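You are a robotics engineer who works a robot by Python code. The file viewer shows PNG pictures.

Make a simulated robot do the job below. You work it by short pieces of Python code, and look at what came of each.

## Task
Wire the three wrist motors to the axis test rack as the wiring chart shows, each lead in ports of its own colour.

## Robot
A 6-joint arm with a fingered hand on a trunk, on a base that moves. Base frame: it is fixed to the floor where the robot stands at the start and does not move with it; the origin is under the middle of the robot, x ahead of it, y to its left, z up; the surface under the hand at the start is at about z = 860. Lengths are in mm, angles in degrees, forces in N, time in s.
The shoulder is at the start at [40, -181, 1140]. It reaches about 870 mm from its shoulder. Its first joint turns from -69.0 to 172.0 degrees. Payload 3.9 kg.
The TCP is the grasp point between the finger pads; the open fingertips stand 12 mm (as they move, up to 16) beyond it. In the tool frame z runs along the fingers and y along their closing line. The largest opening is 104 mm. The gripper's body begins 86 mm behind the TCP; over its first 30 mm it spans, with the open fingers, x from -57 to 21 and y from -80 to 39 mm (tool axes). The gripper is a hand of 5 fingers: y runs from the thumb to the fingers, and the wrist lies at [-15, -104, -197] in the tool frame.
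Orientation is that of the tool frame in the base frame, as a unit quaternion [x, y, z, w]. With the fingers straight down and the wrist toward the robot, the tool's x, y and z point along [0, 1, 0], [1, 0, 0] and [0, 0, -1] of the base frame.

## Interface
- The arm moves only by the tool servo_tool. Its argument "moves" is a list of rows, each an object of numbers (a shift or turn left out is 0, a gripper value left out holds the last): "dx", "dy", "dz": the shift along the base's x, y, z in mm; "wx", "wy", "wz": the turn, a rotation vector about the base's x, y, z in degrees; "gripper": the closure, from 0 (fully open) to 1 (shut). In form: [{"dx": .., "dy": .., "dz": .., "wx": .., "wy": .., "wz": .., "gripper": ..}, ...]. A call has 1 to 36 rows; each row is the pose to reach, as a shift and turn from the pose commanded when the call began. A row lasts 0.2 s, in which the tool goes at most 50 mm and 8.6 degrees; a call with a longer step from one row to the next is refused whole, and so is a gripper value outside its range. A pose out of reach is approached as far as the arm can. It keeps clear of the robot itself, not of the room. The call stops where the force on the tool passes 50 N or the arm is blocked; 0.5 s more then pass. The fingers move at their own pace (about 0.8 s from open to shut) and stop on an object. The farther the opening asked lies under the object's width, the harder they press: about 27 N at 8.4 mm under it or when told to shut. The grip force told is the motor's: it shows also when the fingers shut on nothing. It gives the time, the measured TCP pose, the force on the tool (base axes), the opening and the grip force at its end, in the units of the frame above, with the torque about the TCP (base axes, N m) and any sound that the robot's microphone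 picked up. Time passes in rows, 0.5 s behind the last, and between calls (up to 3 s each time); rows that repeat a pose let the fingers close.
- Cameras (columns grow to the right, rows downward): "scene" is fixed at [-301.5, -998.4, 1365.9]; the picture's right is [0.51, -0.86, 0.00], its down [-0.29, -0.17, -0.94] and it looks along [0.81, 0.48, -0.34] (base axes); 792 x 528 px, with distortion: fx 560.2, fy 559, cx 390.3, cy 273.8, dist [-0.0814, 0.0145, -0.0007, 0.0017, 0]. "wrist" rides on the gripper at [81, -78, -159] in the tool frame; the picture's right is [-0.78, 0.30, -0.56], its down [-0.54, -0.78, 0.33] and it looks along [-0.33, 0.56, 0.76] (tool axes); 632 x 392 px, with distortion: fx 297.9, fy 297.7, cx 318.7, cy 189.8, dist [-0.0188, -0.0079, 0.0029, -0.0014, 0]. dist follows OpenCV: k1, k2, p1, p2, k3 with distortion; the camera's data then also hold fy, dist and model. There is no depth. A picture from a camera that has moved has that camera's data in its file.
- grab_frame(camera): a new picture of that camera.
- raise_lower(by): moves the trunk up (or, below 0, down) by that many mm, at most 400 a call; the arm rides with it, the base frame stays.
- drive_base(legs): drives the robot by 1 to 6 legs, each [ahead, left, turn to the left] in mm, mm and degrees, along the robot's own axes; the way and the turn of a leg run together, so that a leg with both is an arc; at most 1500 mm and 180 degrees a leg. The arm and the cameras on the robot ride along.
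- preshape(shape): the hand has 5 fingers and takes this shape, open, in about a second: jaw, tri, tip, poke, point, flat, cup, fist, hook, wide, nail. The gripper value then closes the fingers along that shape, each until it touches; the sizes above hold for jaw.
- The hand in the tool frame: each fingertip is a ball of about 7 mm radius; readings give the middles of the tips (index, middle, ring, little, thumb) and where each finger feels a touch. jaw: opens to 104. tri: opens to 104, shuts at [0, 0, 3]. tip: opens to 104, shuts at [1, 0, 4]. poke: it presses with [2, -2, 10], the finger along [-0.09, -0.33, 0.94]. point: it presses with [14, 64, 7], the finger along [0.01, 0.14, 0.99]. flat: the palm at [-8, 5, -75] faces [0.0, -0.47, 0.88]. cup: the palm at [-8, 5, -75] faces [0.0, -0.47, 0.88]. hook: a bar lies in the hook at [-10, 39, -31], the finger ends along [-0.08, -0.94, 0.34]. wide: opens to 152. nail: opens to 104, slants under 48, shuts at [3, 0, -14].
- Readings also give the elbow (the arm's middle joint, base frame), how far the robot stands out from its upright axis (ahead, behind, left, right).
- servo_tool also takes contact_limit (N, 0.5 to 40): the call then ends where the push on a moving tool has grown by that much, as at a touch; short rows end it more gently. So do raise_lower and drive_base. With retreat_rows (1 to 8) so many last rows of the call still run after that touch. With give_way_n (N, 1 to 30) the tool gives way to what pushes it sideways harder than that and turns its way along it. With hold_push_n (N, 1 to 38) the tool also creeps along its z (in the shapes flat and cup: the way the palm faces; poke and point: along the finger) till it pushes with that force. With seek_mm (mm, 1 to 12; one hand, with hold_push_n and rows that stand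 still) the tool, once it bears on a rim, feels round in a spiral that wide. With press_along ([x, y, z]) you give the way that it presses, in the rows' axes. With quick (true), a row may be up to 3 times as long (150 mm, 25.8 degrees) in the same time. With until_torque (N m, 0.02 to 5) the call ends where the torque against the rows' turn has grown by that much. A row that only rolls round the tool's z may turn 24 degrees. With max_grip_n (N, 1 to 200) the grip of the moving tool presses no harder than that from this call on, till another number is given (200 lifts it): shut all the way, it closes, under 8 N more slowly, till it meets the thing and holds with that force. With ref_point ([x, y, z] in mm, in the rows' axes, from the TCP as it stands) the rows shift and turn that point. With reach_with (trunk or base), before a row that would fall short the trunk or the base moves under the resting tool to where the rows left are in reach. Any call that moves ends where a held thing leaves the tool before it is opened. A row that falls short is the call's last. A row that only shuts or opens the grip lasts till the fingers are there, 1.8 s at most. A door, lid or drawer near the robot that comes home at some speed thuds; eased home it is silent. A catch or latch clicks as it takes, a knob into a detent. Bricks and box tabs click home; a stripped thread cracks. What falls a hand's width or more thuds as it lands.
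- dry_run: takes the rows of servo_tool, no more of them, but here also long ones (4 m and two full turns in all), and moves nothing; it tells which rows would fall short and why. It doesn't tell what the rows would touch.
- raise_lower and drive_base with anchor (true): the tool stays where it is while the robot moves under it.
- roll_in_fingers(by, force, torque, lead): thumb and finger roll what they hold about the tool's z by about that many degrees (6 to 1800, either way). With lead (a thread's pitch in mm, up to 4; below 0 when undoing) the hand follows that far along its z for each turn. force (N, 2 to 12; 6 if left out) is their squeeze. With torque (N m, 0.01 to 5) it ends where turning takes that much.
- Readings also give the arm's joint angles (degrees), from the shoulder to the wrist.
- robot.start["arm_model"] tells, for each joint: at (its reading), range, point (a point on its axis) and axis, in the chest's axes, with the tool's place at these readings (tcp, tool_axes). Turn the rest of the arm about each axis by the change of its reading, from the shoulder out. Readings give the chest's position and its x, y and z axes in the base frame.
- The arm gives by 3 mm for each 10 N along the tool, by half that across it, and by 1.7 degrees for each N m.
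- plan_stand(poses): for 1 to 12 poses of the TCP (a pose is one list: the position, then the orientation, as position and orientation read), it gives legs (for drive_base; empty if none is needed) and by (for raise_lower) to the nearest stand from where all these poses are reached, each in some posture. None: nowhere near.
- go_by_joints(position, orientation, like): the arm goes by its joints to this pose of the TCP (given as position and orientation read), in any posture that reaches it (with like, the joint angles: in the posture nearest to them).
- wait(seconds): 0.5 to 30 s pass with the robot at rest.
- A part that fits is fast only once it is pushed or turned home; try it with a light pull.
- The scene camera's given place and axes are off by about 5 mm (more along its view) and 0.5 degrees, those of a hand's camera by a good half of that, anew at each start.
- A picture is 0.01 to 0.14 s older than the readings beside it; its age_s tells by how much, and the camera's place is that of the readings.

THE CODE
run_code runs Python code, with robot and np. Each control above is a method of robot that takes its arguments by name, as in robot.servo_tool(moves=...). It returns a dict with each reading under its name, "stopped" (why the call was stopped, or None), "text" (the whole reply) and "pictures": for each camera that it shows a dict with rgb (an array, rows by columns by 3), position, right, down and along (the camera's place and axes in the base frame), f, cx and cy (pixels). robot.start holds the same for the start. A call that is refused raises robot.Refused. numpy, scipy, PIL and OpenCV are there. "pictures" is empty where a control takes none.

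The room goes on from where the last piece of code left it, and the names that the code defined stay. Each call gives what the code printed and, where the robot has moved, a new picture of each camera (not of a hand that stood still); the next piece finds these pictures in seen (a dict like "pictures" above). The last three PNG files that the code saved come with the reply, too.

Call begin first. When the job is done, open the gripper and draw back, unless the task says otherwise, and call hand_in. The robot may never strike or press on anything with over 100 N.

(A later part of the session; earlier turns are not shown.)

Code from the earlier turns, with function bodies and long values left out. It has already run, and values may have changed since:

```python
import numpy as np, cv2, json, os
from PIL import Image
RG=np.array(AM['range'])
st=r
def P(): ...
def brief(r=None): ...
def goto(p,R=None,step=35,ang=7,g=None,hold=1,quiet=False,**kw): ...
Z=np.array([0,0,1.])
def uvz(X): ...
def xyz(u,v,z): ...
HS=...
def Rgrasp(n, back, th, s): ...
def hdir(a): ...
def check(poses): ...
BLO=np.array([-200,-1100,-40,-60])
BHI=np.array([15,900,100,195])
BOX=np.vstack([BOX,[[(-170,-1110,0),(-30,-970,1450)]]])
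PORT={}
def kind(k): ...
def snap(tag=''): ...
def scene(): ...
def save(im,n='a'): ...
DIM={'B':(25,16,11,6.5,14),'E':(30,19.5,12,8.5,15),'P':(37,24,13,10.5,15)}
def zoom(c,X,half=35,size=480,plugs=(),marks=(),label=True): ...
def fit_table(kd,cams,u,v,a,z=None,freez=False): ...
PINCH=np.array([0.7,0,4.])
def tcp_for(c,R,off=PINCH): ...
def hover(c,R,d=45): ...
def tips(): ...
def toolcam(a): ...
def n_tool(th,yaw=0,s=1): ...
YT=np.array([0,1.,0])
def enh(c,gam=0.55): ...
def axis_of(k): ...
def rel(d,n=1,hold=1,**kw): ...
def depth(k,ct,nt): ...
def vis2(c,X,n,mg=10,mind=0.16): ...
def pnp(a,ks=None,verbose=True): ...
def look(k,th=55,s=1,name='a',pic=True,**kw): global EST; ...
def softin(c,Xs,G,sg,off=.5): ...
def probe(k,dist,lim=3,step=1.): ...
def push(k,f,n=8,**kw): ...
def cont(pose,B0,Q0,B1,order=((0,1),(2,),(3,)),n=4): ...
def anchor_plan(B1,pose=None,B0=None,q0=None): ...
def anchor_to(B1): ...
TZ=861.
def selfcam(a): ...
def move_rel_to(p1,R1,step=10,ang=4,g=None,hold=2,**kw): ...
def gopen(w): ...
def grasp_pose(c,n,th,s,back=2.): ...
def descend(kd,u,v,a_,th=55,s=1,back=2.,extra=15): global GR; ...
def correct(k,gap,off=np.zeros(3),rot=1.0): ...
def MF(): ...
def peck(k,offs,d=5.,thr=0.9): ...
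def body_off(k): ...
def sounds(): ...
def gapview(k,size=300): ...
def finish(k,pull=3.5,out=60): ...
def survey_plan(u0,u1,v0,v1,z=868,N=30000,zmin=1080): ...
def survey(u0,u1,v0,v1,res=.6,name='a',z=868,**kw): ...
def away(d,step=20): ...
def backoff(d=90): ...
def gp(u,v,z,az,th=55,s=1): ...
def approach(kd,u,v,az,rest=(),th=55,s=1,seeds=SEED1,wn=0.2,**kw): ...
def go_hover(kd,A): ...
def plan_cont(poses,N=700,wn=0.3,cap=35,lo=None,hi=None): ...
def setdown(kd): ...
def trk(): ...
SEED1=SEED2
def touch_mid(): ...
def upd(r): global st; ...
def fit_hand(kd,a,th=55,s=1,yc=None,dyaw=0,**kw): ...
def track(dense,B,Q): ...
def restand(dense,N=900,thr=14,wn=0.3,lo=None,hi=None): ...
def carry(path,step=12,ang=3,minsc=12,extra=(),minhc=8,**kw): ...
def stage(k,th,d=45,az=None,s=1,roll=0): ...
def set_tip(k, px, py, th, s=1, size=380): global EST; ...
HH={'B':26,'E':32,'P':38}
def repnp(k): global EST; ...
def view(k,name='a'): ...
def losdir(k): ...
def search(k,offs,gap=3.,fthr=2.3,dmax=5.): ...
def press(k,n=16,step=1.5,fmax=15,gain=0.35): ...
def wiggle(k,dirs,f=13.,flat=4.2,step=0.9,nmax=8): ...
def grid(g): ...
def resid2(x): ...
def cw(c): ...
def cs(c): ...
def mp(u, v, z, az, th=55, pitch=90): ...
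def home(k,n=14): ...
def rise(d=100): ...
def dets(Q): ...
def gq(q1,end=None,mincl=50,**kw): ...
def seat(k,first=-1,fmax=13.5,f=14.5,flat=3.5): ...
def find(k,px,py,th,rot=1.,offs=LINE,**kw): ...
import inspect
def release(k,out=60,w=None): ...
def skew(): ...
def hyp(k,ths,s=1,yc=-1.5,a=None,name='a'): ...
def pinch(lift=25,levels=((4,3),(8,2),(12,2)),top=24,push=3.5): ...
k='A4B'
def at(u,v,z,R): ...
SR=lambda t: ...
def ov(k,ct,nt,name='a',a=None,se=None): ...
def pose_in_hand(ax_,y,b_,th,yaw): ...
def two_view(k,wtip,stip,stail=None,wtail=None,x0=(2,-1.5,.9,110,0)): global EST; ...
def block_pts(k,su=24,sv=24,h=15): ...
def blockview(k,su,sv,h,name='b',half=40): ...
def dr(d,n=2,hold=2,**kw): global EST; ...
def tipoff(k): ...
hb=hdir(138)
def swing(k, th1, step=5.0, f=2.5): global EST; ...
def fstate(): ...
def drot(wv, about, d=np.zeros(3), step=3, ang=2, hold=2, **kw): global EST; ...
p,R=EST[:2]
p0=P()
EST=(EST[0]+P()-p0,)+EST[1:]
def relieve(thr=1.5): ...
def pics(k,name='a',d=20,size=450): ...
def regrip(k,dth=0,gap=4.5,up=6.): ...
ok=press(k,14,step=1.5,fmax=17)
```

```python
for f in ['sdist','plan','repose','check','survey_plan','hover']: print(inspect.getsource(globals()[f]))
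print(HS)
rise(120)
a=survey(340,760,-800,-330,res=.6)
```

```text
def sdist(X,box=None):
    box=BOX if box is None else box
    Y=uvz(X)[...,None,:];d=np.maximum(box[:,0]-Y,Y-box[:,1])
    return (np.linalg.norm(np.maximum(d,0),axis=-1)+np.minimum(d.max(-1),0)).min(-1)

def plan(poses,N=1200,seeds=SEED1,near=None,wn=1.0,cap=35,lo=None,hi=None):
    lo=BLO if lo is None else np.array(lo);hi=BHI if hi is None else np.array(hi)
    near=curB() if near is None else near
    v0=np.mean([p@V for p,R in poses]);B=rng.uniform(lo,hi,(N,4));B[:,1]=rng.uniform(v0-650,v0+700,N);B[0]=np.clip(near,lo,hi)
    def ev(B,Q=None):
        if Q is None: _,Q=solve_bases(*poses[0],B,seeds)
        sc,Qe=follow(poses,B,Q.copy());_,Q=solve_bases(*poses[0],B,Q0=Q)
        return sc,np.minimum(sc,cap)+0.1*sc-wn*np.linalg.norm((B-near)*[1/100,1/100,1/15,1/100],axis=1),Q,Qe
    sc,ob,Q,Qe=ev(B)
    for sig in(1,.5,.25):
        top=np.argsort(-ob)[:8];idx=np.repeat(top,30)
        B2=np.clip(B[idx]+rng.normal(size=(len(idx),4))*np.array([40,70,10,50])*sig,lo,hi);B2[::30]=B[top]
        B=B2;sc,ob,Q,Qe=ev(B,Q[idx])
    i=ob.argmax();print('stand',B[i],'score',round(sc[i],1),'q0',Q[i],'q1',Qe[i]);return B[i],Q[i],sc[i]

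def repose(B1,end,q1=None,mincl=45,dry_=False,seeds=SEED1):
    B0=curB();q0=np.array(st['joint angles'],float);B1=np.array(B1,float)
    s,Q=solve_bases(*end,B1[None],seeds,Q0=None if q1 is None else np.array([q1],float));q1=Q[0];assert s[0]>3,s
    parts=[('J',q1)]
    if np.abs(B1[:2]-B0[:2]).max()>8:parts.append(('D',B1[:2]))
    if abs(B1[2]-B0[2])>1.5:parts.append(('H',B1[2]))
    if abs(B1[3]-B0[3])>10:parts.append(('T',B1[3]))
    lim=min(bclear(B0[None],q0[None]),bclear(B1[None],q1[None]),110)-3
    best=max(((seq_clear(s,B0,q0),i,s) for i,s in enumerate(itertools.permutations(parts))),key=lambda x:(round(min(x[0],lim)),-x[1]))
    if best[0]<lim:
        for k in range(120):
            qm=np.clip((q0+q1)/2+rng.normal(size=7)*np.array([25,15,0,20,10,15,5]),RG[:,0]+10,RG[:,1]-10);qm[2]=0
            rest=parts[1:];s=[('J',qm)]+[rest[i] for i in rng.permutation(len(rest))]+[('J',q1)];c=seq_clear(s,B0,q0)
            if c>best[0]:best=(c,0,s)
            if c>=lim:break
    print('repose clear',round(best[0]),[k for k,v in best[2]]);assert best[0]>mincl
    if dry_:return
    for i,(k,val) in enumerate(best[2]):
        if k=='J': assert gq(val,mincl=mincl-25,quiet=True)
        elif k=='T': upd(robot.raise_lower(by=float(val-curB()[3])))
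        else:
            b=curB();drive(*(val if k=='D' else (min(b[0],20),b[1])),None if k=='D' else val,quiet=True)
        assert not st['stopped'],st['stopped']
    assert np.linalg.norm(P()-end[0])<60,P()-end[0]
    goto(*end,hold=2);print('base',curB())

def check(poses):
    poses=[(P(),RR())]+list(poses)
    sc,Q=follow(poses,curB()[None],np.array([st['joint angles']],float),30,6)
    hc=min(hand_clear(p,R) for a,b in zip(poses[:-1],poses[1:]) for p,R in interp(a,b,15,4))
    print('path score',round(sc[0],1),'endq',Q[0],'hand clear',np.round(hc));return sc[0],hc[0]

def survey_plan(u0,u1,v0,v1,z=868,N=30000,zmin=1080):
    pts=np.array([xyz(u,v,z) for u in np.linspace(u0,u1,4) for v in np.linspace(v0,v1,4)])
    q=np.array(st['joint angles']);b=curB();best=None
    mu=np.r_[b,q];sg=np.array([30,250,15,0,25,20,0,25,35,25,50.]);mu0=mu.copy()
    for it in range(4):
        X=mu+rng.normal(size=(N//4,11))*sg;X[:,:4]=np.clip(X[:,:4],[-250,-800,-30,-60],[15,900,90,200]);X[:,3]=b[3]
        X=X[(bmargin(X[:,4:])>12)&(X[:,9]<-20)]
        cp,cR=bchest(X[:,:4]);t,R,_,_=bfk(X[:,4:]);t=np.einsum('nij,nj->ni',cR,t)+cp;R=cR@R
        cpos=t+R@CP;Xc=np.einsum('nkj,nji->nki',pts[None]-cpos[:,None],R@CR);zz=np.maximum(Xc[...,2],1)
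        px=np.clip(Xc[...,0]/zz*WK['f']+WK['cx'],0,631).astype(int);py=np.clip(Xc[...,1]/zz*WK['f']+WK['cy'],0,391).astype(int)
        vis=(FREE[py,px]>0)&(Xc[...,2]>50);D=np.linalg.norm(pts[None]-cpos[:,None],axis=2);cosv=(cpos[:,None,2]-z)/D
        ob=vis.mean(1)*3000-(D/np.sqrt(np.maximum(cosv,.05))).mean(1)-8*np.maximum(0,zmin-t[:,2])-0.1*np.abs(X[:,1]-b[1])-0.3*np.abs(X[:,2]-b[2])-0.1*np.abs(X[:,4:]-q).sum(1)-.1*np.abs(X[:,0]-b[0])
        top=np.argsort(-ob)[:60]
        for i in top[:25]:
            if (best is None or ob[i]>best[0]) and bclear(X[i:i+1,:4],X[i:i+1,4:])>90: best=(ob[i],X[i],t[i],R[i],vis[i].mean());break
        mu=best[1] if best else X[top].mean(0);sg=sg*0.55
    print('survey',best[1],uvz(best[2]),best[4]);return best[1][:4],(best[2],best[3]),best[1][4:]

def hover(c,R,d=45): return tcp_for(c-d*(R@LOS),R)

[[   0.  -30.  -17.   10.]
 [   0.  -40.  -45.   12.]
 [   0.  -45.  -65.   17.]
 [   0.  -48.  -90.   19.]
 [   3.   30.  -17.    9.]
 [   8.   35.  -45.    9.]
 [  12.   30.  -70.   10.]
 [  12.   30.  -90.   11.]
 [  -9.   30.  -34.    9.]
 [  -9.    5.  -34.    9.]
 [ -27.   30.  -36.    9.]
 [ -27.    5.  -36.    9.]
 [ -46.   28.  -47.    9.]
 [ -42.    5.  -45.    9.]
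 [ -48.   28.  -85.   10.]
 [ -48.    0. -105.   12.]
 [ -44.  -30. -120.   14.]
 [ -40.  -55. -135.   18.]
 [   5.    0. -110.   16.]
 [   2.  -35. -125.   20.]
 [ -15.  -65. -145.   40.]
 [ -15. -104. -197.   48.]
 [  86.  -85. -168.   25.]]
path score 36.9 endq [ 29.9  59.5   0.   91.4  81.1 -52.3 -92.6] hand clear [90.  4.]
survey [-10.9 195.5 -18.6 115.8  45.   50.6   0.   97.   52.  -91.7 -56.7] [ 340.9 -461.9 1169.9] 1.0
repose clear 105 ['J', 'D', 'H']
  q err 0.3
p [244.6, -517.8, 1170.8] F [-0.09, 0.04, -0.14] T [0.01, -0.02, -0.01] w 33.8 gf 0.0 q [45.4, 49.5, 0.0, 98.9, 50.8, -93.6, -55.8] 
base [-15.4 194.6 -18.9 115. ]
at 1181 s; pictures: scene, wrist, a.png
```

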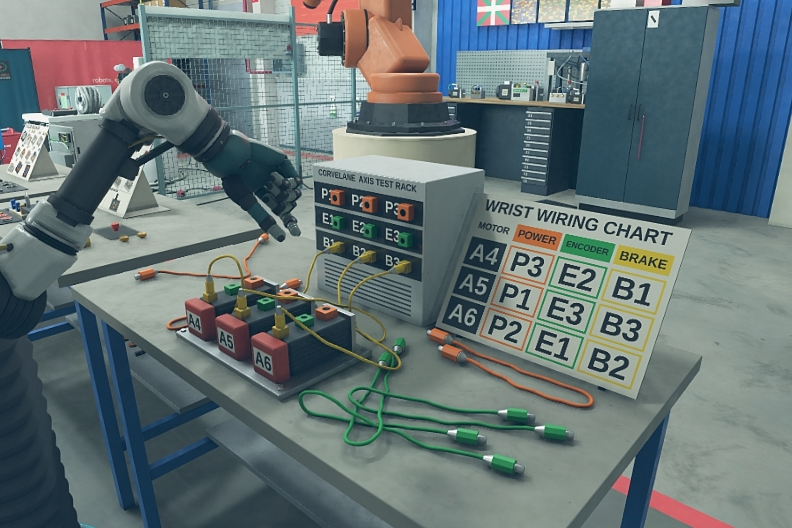

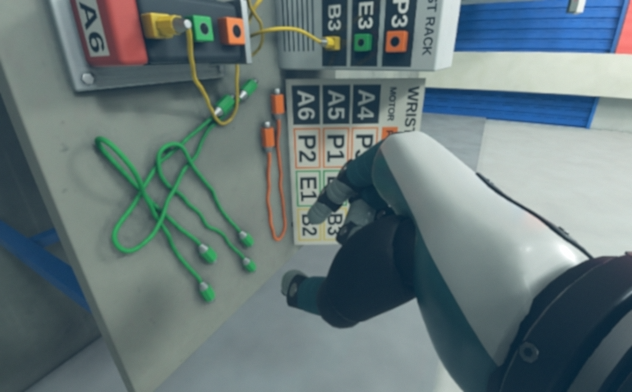

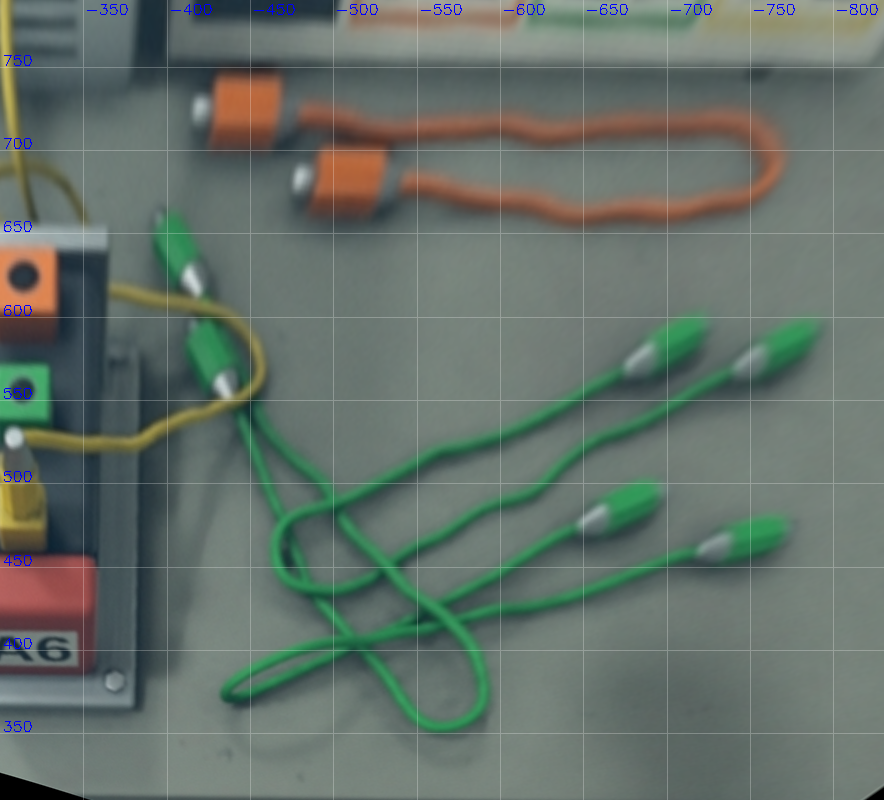

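```python
SV=a
def crop(c,x0,y0,x1,y1,s=4): return np.array(Image.fromarray(enh(c,.7)['rgb']).crop((x0,y0,x1,y1)).resize(((x1-x0)*s,(y1-y0)*s),Image.BICUBIC))
save(crop(a,85,70,285,310,4));save(crop(scene(),285,320,485,460,5),'b')
print(BOX.reshape(-1,6))
```

```text
[[  310.   -852.    800.   1020.    457.    863. ]
 [  320.    555.    800.   1025.   1800.    863. ]
 [  369.   -378.5   863.    594.    -30.5   873. ]
 [  742.   -377.5   863.    944.    -41.5  1171. ]
 [  724.   -350.5   975.    744.   -115.5  1124. ]
 [  382.   -131.5   863.    567.    -51.5   948. ]
 [  409.   -108.5   863.    544.    -74.5   960. ]
 [  382.   -245.5   863.    567.   -165.5   948. ]
 [  409.   -222.5   863.    544.   -188.5   960. ]
 [  382.   -359.5   863.    567.   -279.5   948. ]
 [  409.   -336.5   863.    544.   -302.5   960. ]
 [  762.   -823.5   863.   1004.   -388.5   897. ]
 [  779.   -823.5   863.   1004.   -388.5   931. ]
 [  796.   -823.5   863.   1004.   -388.5   965. ]
 [  813.   -823.5   863.   1004.   -388.5   999. ]
 [  830.   -823.5   863.   1004.   -388.5  1033. ]
 [  847.   -823.5   863.   1004.   -388.5  1067. ]
 [  864.   -823.5   863.   1004.   -388.5  1101. ]
 [  881.   -823.5   863.   1004.   -388.5  1135. ]
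 [ -170.  -1110.      0.    -30.   -970.   1450. ]]
at 1181 s; pictures: a.png, b.png
```

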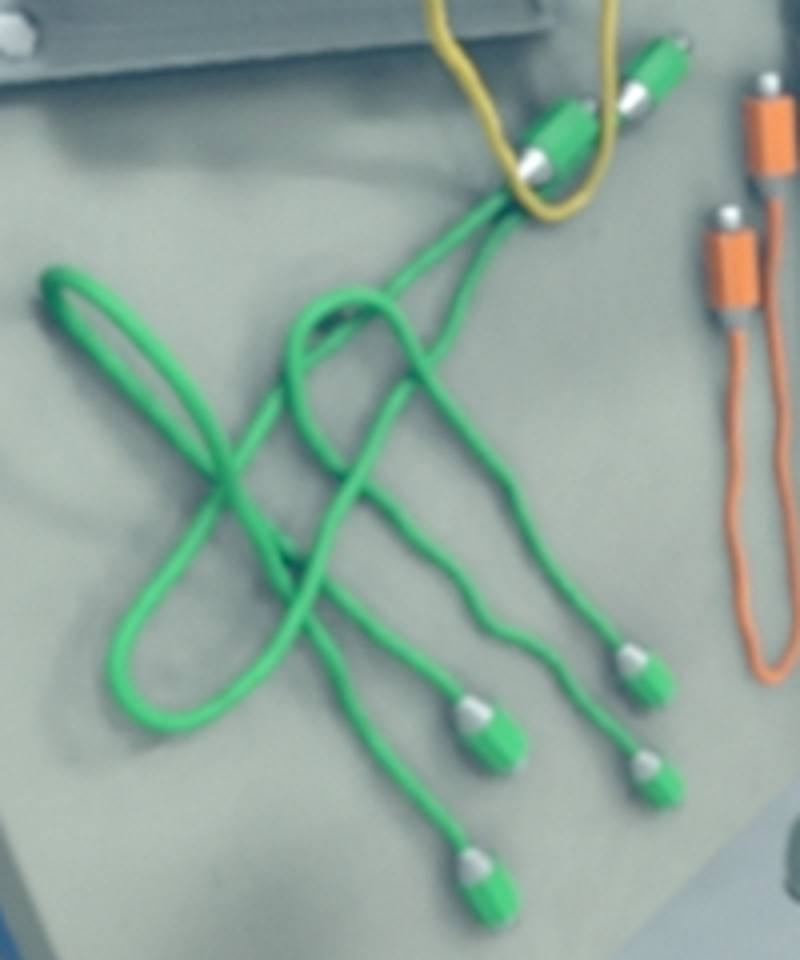

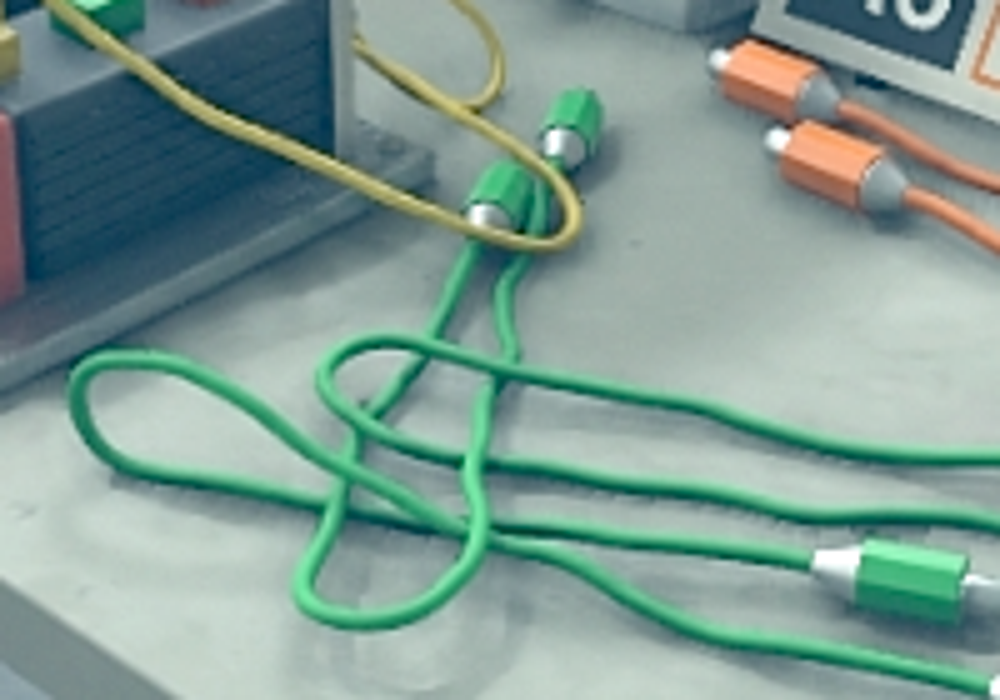

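```python
print(BLO,BHI,RG,SEED1)
GP={}
for n,(u,v,az) in dict(g1=(640,-403,30),g2=(575,-425,25),g3=(582,-700,-63),g4=(582,-768,-63),g5=(485,-675,-66),g6=(466,-750,-77)).items():
    x,_=fit_table('E',[SV,scene()],u,v,az);GP[n]=x[:3];print(n,x)
for n in('g3','g6','g1'):
    for th in(65,):
        print(n,th);A=approach('E',*GP[n],[],th=th,N=1500)
```

```text
[ -200 -1100   -40   -60] [ 20 900 100 195] [[ -66.  170.]
 [ -23.  147.]
 [   0.    0.]
 [   2.  144.]
 [-164.  164.]
 [-115.  115.]
 [-172.  172.]] [[ 20. 100.   0.  90. 100. -70.  10.]
 [ 35.  40.   0.  75.  10. -60.   0.]
 [ 35.  40.   0.  75.  20. -60.  90.]
 [ 25.  40.   0.  85.  60. -60. -90.]
 [ 55.  40.   0.  40. -10. -65. 105.]
 [-20. 105.   0.  50.  70. -55. 135.]
 [ 10.  80.   0.  45.  30. -70. 125.]]
g1 [ 633.3 -406.4   33.6  871.2]
g2 [ 573.  -427.2   25.4  871.2]
g3 [ 577.7 -695.1  -62.1  871.2]
g4 [ 577.5 -757.3  -66.4  871.2]
g5 [ 482.9 -667.7  -59.   871.2]
g6 [ 464.2 -740.3  -68.7  871.2]
g3 65
hand clear [17.  0.]
stand [ -17.8 -529.    47.3   50.4] score 13.6 q0 [ -22.3  124.2    0.   100.8  119.7 -101.4 -141.8] q1 [ -38.4  127.2    0.    98.8  120.3  -86.1 -142.1]
g6 65
hand clear [17.  0.]
stand [  16.9 -674.3   53.3   17.9] score 15.3 q0 [  -1.9  126.     0.   127.7  140.1  -99.  -110. ] q1 [ -17.6  123.8    0.   128.7  130.3  -85.7 -109.2]
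g1 65
hand clear [12.  3.]
stand [ 20.  186.8 -13.   41.9] score 27.2 q0 [ 72.8  20.9   0.   45.7   9.9 -71.4  36.1] q1 [ 65.1  20.5   0.   43.3  11.5 -61.5  36.4]
at 1181 s; pictures: none, as the robot has not moved
```

```python
upd(robot.preshape(shape='tri'));print(np.round(st['fingertips'],1).tolist(),st['grip_width'])
ims=[]
for w in (60,40,30,20,10,1):
    upd(robot.servo_tool(moves=[{'gripper':gopen(w)}]*3,max_grip_n=200));print(w,st['grip_width'],np.round(st['fingertips'],1).tolist())
    if w in(40,20): ims.append(zoom(enh(toolcam(snap()),.8),PINCH,60,500,[('E',np.array([0,0,3.]),n_tool(70),YT)]))
save(np.hstack(ims))
```

```text
[[7.9, 58.2, 3.4], [-8.7, 54.6, 5.6], [-24.7, -7.7, -55.8], [-35.4, -7.4, -62.0], [0.4, -59.4, 1.7]] 100.3
60 59.5 [[8.2, 36.4, 3.7], [-8.5, 37.2, 3.1], [-25.4, -7.6, -55.0], [-35.4, -7.4, -62.0], [0.5, -38.4, 3.6]]
40 41.3 [[9.2, 26.8, 4.1], [-9.7, 27.2, 3.6], [-25.4, -7.6, -55.0], [-36.0, -8.0, -61.1], [0.4, -28.3, 3.2]]
30 27.7 [[8.7, 22.7, 3.5], [-8.6, 20.9, 4.1], [-25.4, -7.6, -55.0], [-35.8, -7.5, -62.3], [0.0, -22.7, 3.0]]
20 18.3 [[9.3, 16.5, 3.9], [-9.3, 17.1, 4.2], [-25.3, -7.0, -55.8], [-35.8, -7.5, -62.3], [0.1, -17.0, 3.4]]
10 8.0 [[7.9, 10.2, 4.2], [-9.1, 10.9, 3.5], [-25.3, -7.0, -55.8], [-35.8, -7.5, -62.3], [0.4, -11.6, 3.2]]
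1 0.0 [[10.4, 3.1, 4.4], [-7.6, 2.4, 2.6], [-24.7, -6.6, -61.6], [-35.6, -8.7, -67.1], [1.1, -0.5, 2.4]]
at 1190 s; pictures: scene, wrist, a.png
```

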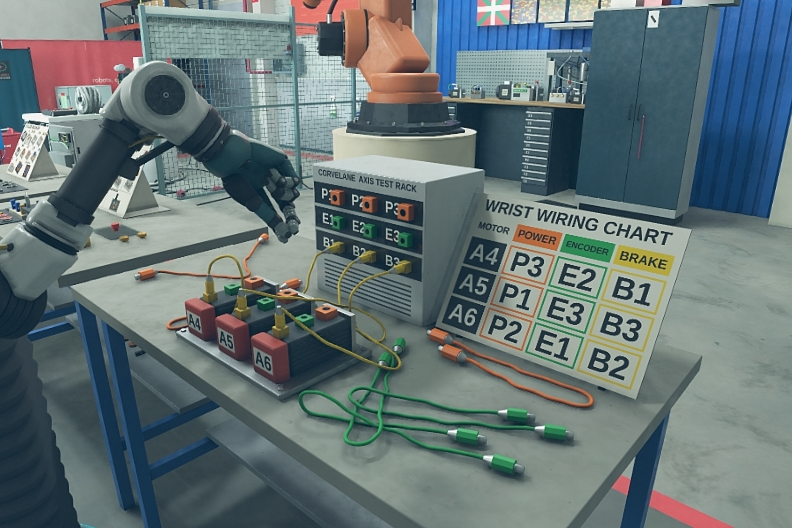

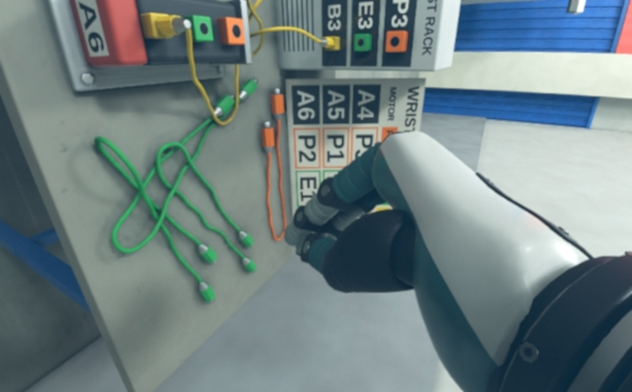

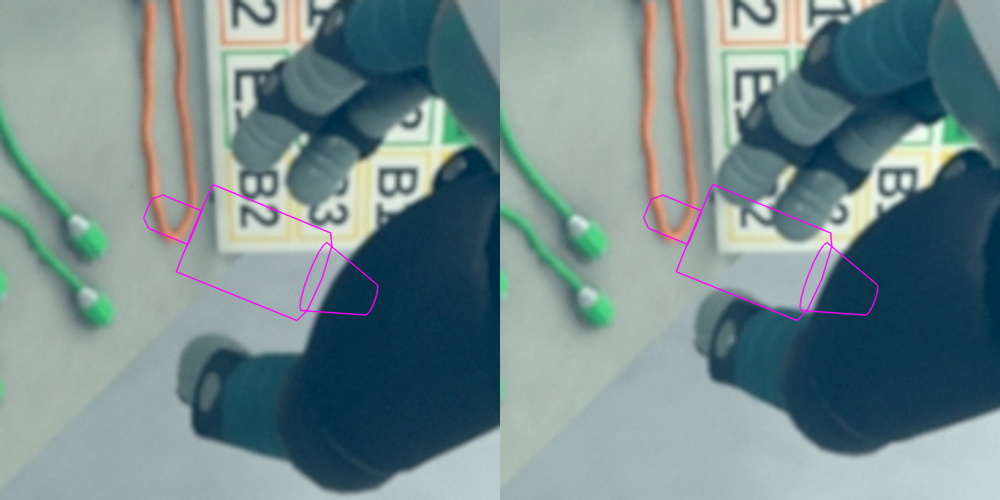

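```python
upd(robot.servo_tool(moves=[{'gripper':gopen(46)}]*2))
HS=np.vstack([HS,[-9,26,-17,9]])
OFF3=np.array([0.3,-0.5,3.6])
def grasp_pose(c,n,th,s,back=2.):
    R=Rgrasp(n,Z,th,s);return tcp_for(c-back*n,R,OFF3)
def skew():
    t=np.array(st['fingertips']);return np.round(t[[0,1,4]],1).tolist(),
def touch(): return [l for l in st['text'].split('\n') if l.startswith('touch')]
def pinch(lift=25,levels=((4,3),(8,2),(14,2),(200,2)),up=None):
    kd,th,s=GR['kd'],GR['th'],GR['s'];p,R=grasp_pose(GR['c'],GR['n'],th,s,GR['back']);p[2]=P()[2]
    move_rel_to(p,R,step=3,ang=2,hold=1)
    rel(-18*Z,18,contact_limit=2.);print('touch z',uvz(tips()[[0,1,4]])[:,2],touch(),st['force'])
    assert tips()[[0,1,4],2].min()<872.5
    rel((DIM[kd][1]/2-7-9*np.cos(np.radians(th))+1.2 if up is None else up)*Z,1,hold=2);print(MF())
    for f,m in levels:
        upd(robot.servo_tool(moves=[{'gripper':1}]*m,max_grip_n=f));print(f,st['grip_width'],st['grasp_force'],round(P()[2],1),MF(),*skew())
    rel(lift*Z,5,hold=2);print(*skew());brief()
    a=snap();x,(ct,nt),c=fit_hand(kd,a,th,s);print('in hand',x)
    e=enh(c,.8);save(np.hstack(GR['tiles'][1:]+[zoom(e,PINCH,HH[kd]+6,360),zoom(e,PINCH,HH[kd]+6,360,[(kd,ct,nt,YT)])]));GR['x']=x;GR['img']=a
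u,v,az=GP['g3']
A=approach('E',u,v,az,[gp(570,-600,1100,-45,72,-1)],th=72,s=-1,N=2000);print(A[0],A[2])
```

```text
hand clear [18.  0.]
stand [ -87.2 -298.6   20.2  195. ] score 38.6 q0 [ 15.9  55.2   0.   82.8  47.6 -61.4 -18.8] q1 [ 23.6  53.9   0.   95.3  54.6 -76.  -26.2]
[ -87.2 -298.6   20.2  195. ] 38.59048822531684
at 1194 s; pictures: scene, wrist
```

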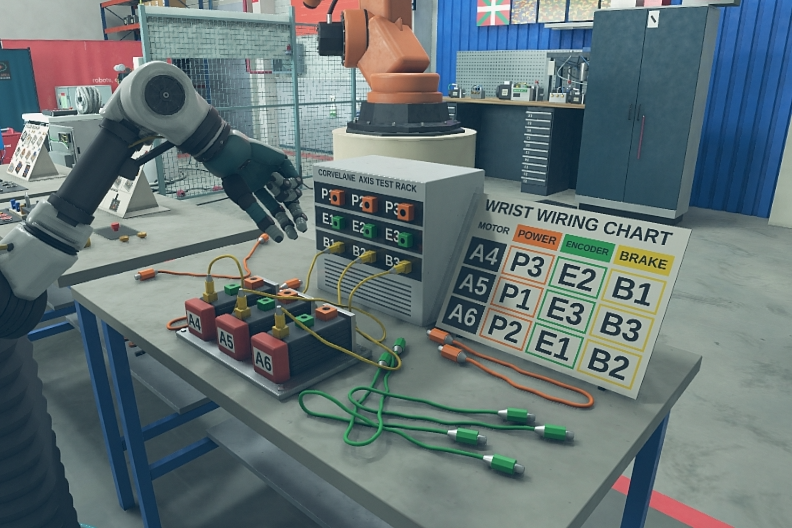

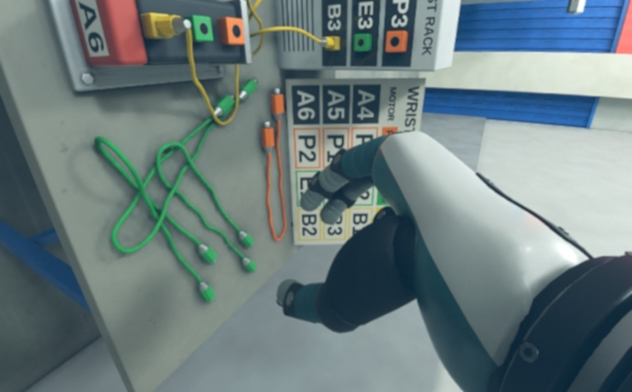

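```python
go_hover('E',A);descend('E',u,v,az,th=72,s=-1,back=2,extra=9)
```

```text
repose clear 124 ['D', 'H', 'T', 'J']
  q err 0.3
p [431.3, -792.0, 1025.7] F [-0.31, 0.3, -0.29] T [-0.02, -0.01, -0.02] w 44.0 gf 0.0 q [11.8, 57.6, 0.0, 87.5, 47.6, -60.7, -14.3] 
base [ -79.5 -302.7   20.3  195.9]
path score 38.9 endq [  4.9  46.5   0.   81.1  39.4 -48.6 -17.3] hand clear [49.  0.]
plug [ 577.1 -694.4  -58.9  871.2]
plug [ 575.8 -694.7  -57.4  871.2]
at 1210 s; pictures: scene, wrist, a.png
```

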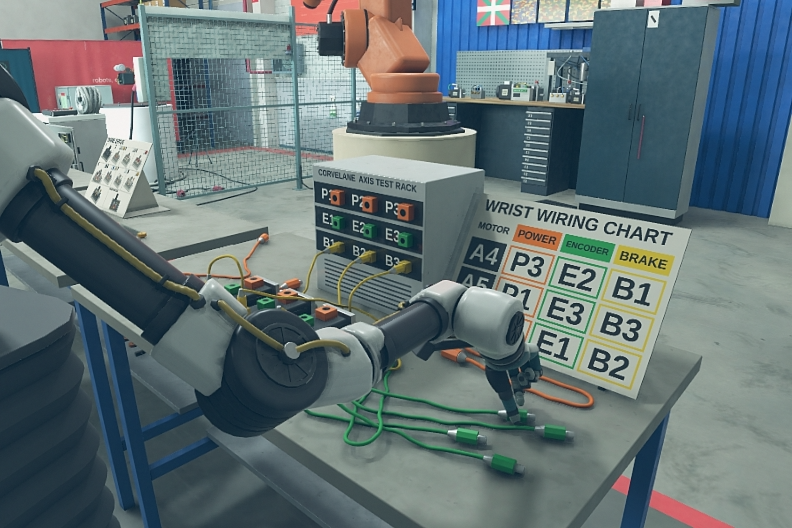

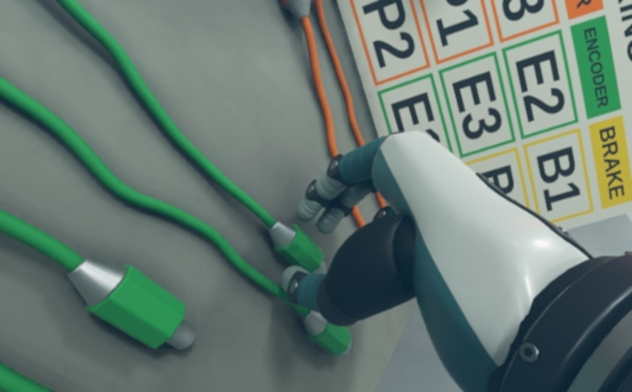

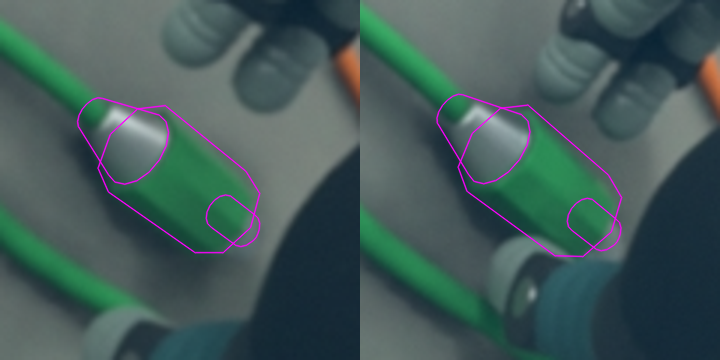

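```python
pinch(lift=25)
```

```text
touch z [869.6 875.9 874.7] [] [0.3, 0.1, 1.2]
[-0.1 -0.3  0.6]
4 15.1 4.0 877.4 [0.2 0.3 0.4] [[8.8, 14.5, 4.4], [-8.4, 14.9, 4.0], [0.3, -15.2, 2.5]]
8 13.8 8.3 877.7 [0.2 0.3 1.5] [[8.8, 14.5, 4.4], [-9.4, 14.9, 2.6], [0.1, -16.0, 3.8]]
14 14.4 15.0 877.5 [1.1 0.3 2.1] [[8.8, 14.5, 4.4], [-10.4, 13.3, 2.9], [-0.2, -14.3, 3.0]]
200 13.6 26.5 877.6 [0.2 0.6 2.3] [[8.8, 14.5, 4.4], [-8.6, 13.7, 2.5], [0.5, -12.9, 2.6]]
[[7.1, 15.0, 4.3], [-9.4, 13.6, 3.2], [0.5, -12.9, 2.6]]
p [429.0, -789.7, 900.6] F [0.05, -0.06, -0.4] T [-0.01, 0.01, 0.01] w 12.8 gf 26.8 q [12.6, 45.6, 0.0, 72.3, 45.9, -49.3, -31.6] 
   > touch: [[6.6, 10.8, 4.5], [-7.5, 9.1, 7.4], -, -, [0.8, -9.4, 2.6]]
in hand [10.1 -4.7  1.  71.9 -9.4]
at 1220 s; pictures: scene, wrist, a.png
```

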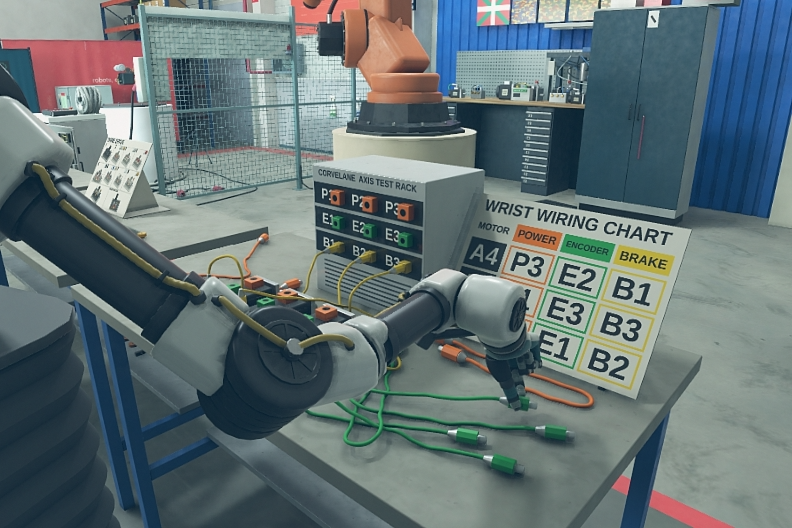

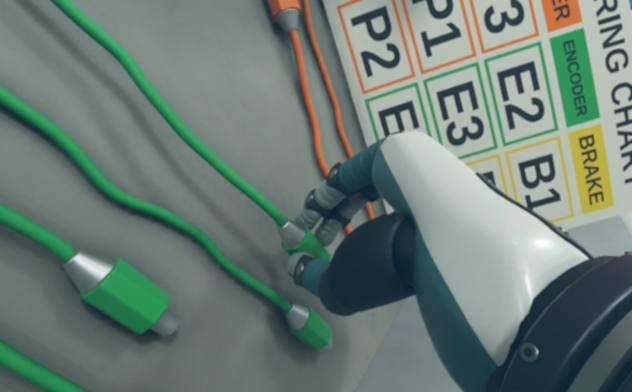

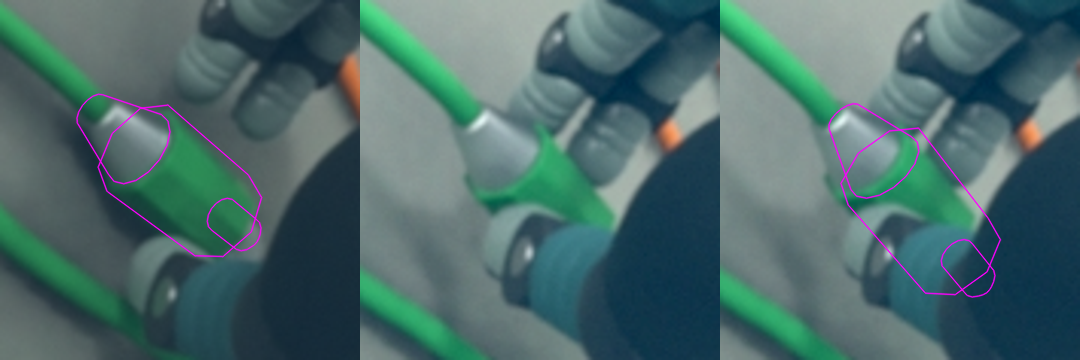

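```python
g_=lambda u,v,z,az:gp(u,v,z,az,72,-1)
ok=carry([g_(560,-650,1020,-55),g_(520,-500,1150,-48),g_(500,-330,1240,-40)],extra=[g_(500,-250,1330,-35)],minsc=12);print(ok,MF(),*skew())
s=scene();save(zoom(enh(s,.8),xyz(500,-500,1030),290,900))
```

```text
p [418.5, -686.2, 1076.1] F [0.6, -0.2, 0.6] T [0.03, 0.02, -0.01] w 0.0 gf 10.9 q [11.1, 57.4, 0.0, 106.5, 47.9, -71.2, -8.6] STOP:stopped in row 21: the held thing left the tool; the commanded pose is now the measured one
   > heard: thud
   > stopped in row 21: the held thing left the tool; the commanded pose is now the measured one
False [ 0.6 -0.1  0.6] [[9.5, 5.1, 4.1], [-8.3, 4.0, 3.2], [1.5, 6.0, 0.3]]
at 1224 s; pictures: scene, wrist, a.png
```

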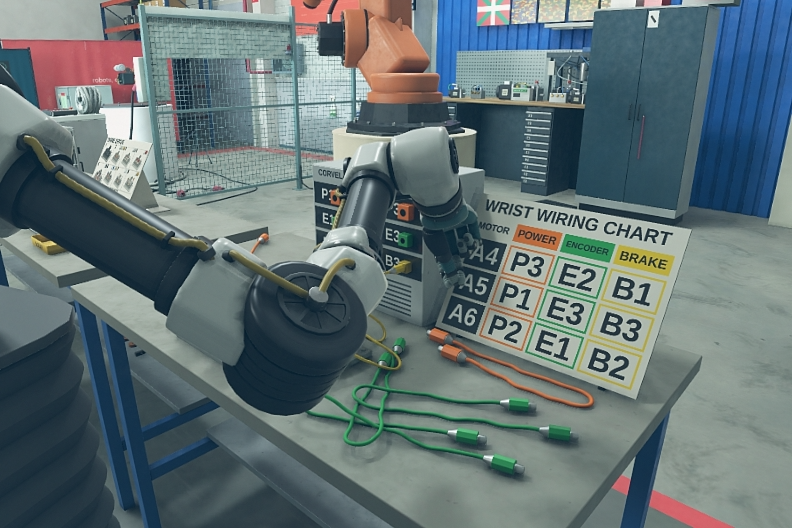

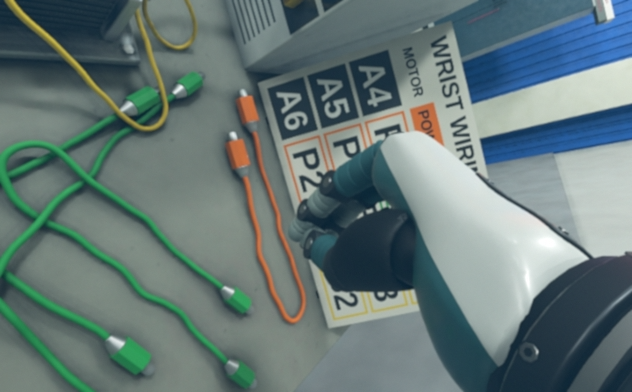

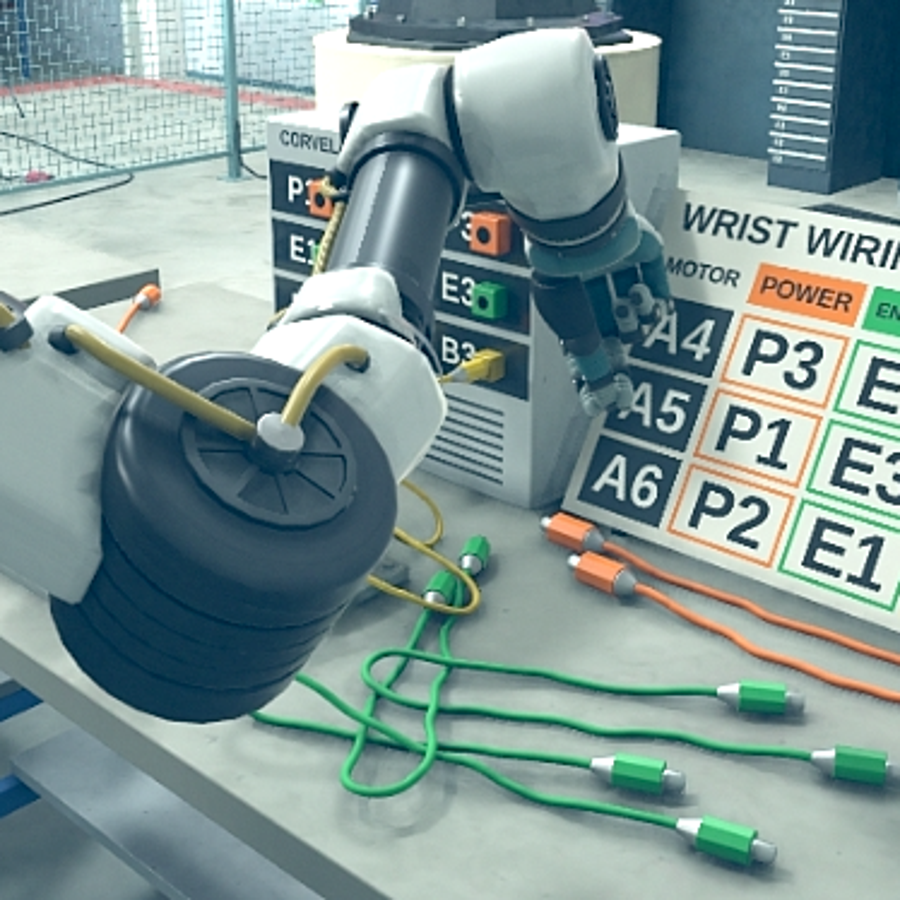

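```python
upd(robot.servo_tool(moves=[{'gripper':gopen(46)}]*3))
a=snap();x,_=fit_table('E',[a,scene()],600,-680,-62);print(x);u,v,az=x[:3]
th=88;R=Rgrasp(hdir(az),Z,th,-1);c=xyz(u,v,TZ+10);hv=hover(c,R)
sc,hc=check([tcp_for(c+120*Z,R),hv,tcp_for(c,R)])
if sc>10:
    goto(*tcp_for(c+120*Z,R),quiet=True);goto(*hv,step=20,hold=2,quiet=True);descend('E',u,v,az,th=th,s=-1,back=0,extra=12)
```

```text
[ 604.6 -682.4  -58.3  871.2]
path score -99.0 endq [0. 0. 0. 0. 0. 0. 0.] hand clear [19.  0.]
at 1226 s; pictures: scene, wrist
```

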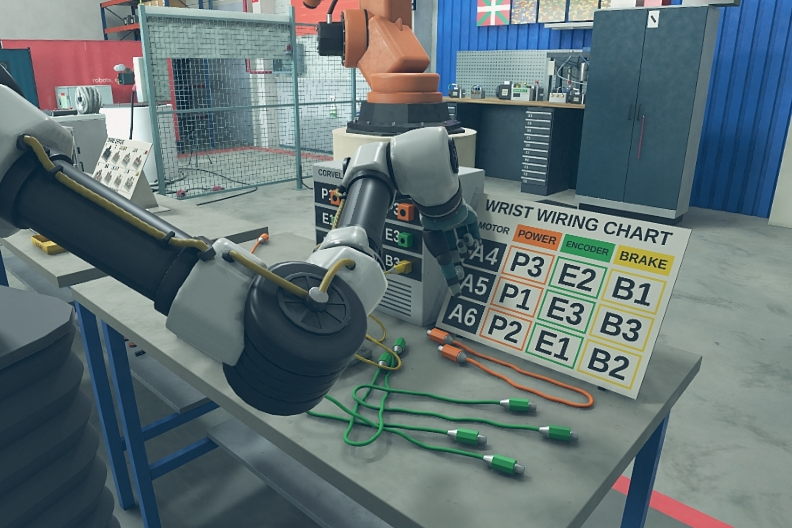

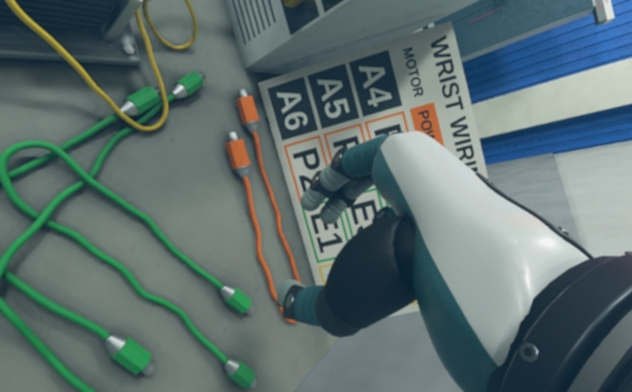

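```python
th=86
A=approach('E',u,v,az,[gp(560,-600,1100,-50,th,-1)],th=th,s=-1,N=2000,wn=.6);print(A[0],A[2])
go_hover('E',A);descend('E',u,v,az,th=th,s=-1,back=0,extra=12)
```

```text
hand clear [19.  0.]
stand [-145.3 -517.1   39.1  195. ] score 35.2 q0 [ 17.5  56.8   0.   79.4  52.3 -64.4  -2.6] q1 [ 22.   55.9   0.   96.4  52.2 -78.7   2.8]
[-145.3 -517.1   39.1  195. ] 35.24296457197485
repose clear 139 ['J', 'D', 'H', 'J']
  q err 0.4
  q err 0.6
p [460.5, -786.6, 1025.7] F [0.3, 0.28, 0.12] T [0.03, 0.0, 0.03] w 46.4 gf 0.0 q [15.5, 58.4, 0.0, 81.8, 52.8, -63.9, -0.7] 
base [-145.8 -513.1   39.1  195.7]
path score 36.8 endq [ 10.1  48.3   0.   74.5  46.7 -52.5  -5.2] hand clear [55.  0.]
plug [ 606.5 -682.3  -57.2  871.2]
plug [ 606.6 -682.5  -58.   871.2]
at 1244 s; pictures: scene, wrist, a.png
```

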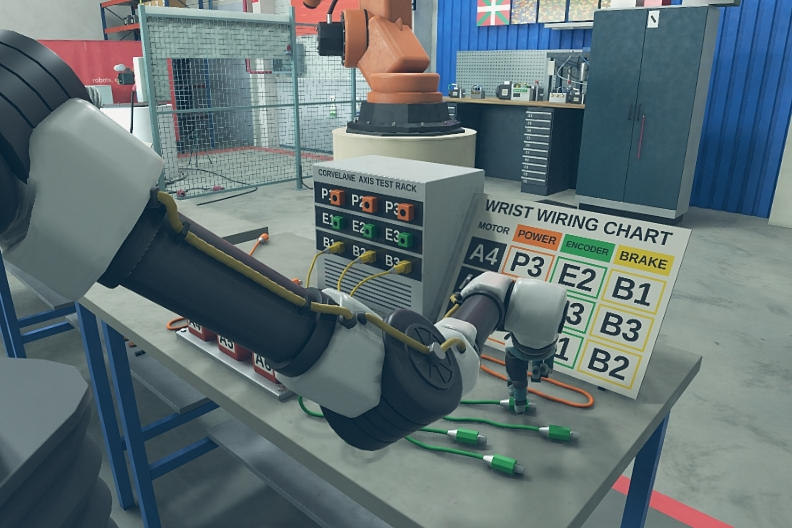

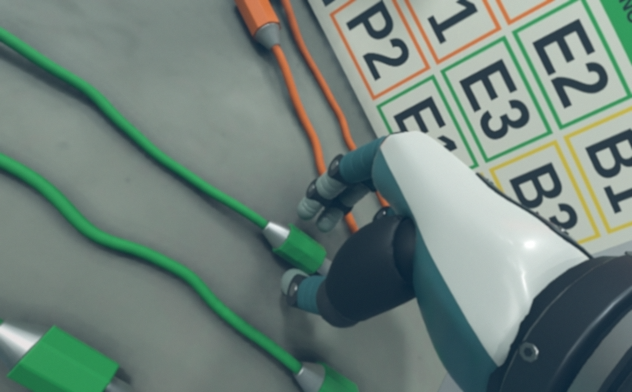

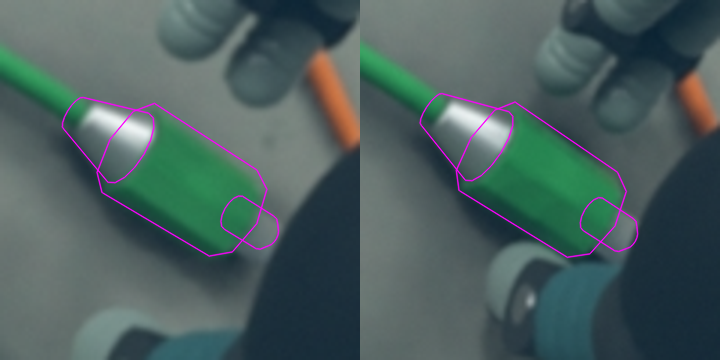

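```python
def pinch(lift=20,levels=((4,3),(8,2),(12,2)),top=20,push=3.):
    kd,th,s=GR['kd'],GR['th'],GR['s'];p,R=grasp_pose(GR['c'],GR['n'],th,s,GR['back']);p[2]=P()[2]
    move_rel_to(p,R,step=3,ang=2,hold=1)
    rel(-18*Z,18,contact_limit=2.5);print('touch z',uvz(tips()[[0,1,4]])[:,2],touch(),st['force'])
    assert tips()[[0,1,4],2].min()<872.5
    kw=dict(hold_push_n=push,press_along=[0,0,-1])
    if not push: rel(2*Z,1);kw={}
    else: upd(robot.servo_tool(moves=[{}]*3,**kw));print(uvz(tips()[[0,1,4]])[:,2])
    for f,m in levels:
        upd(robot.servo_tool(moves=[{'gripper':1}]*m,max_grip_n=f,**kw));print(f,st['grip_width'],st['grasp_force'],round(P()[2],1),*skew())
    rel(3*Z,2,hold=0)
    for f in ((f+min(top,27))/2,top):
        upd(robot.servo_tool(moves=[{'gripper':1}],max_grip_n=f));print(f,st['grip_width'],st['grasp_force'],round(P()[2],1),*skew())
    rel(lift*Z,5,hold=2);print(*skew());brief()
    a=snap();x,(ct,nt),c=fit_hand(kd,a,th,s);print('in hand',x)
    e=enh(c,.8);t1=zoom(e,PINCH,HH[kd]+6,360);t2=zoom(e,PINCH,HH[kd]+6,360,[(kd,ct,nt,YT)]);GR['x']=x;GR['img']=a
    upd(robot.wait(seconds=4));print(touch(),st['grip_width'],st['grasp_force'])
    save(np.hstack(GR['tiles'][1:]+[t1,t2,zoom(enh(toolcam(snap()),.8),PINCH,HH[kd]+6,360,[(kd,ct,nt,YT)])]))
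pinch()
```

```text
touch z [867.9 869.3 869.8] ['touch: [[13.0, 24.2, 12.2], -, -, -, -]'] [0.2, -0.2, 0.8]
[867.5 869.  869.4]
4 14.8 4.4 872.7 [[9.0, 13.9, 4.2], [-8.4, 12.9, 3.9], [-0.1, -18.1, 3.1]]
8 13.0 8.5 874.0 [[9.0, 15.1, 4.3], [-8.9, 14.1, 5.1], [-0.2, -16.0, 3.3]]
12 12.9 11.4 873.9 [[8.8, 13.4, 4.2], [-8.9, 14.1, 5.1], [-0.2, -16.0, 3.3]]
16.0 12.1 16.2 875.1 [[7.7, 13.9, 4.3], [-8.9, 14.1, 5.1], [-0.2, -16.0, 3.3]]
20 11.9 20.0 875.0 [[8.5, 14.5, 4.2], [-8.3, 12.5, 4.3], [-0.5, -15.3, 3.1]]
[[8.3, 13.6, 4.1], [-8.3, 12.5, 4.3], [-0.5, -15.3, 3.1]]
p [461.3, -786.9, 894.8] F [-0.13, 0.0, -0.41] T [-0.02, 0.0, 0.01] w 11.5 gf 20.2 q [18.4, 45.2, 0.0, 63.7, 46.5, -52.3, -14.0] 
   > touch: [[7.5, 9.0, 4.1], [-8.0, 9.0, 4.8], -, -, [-1.2, -11.2, 3.2]]
in hand [ 0.9 -1.   1.  86.  -6.7]
['touch: [[8.6, 9.8, 4.3], [-8.3, 8.8, 4.6], -, -, [0.2, -10.9, 3.0]]'] 12.0 20.0
at 1259 s; pictures: scene, wrist, a.png
```

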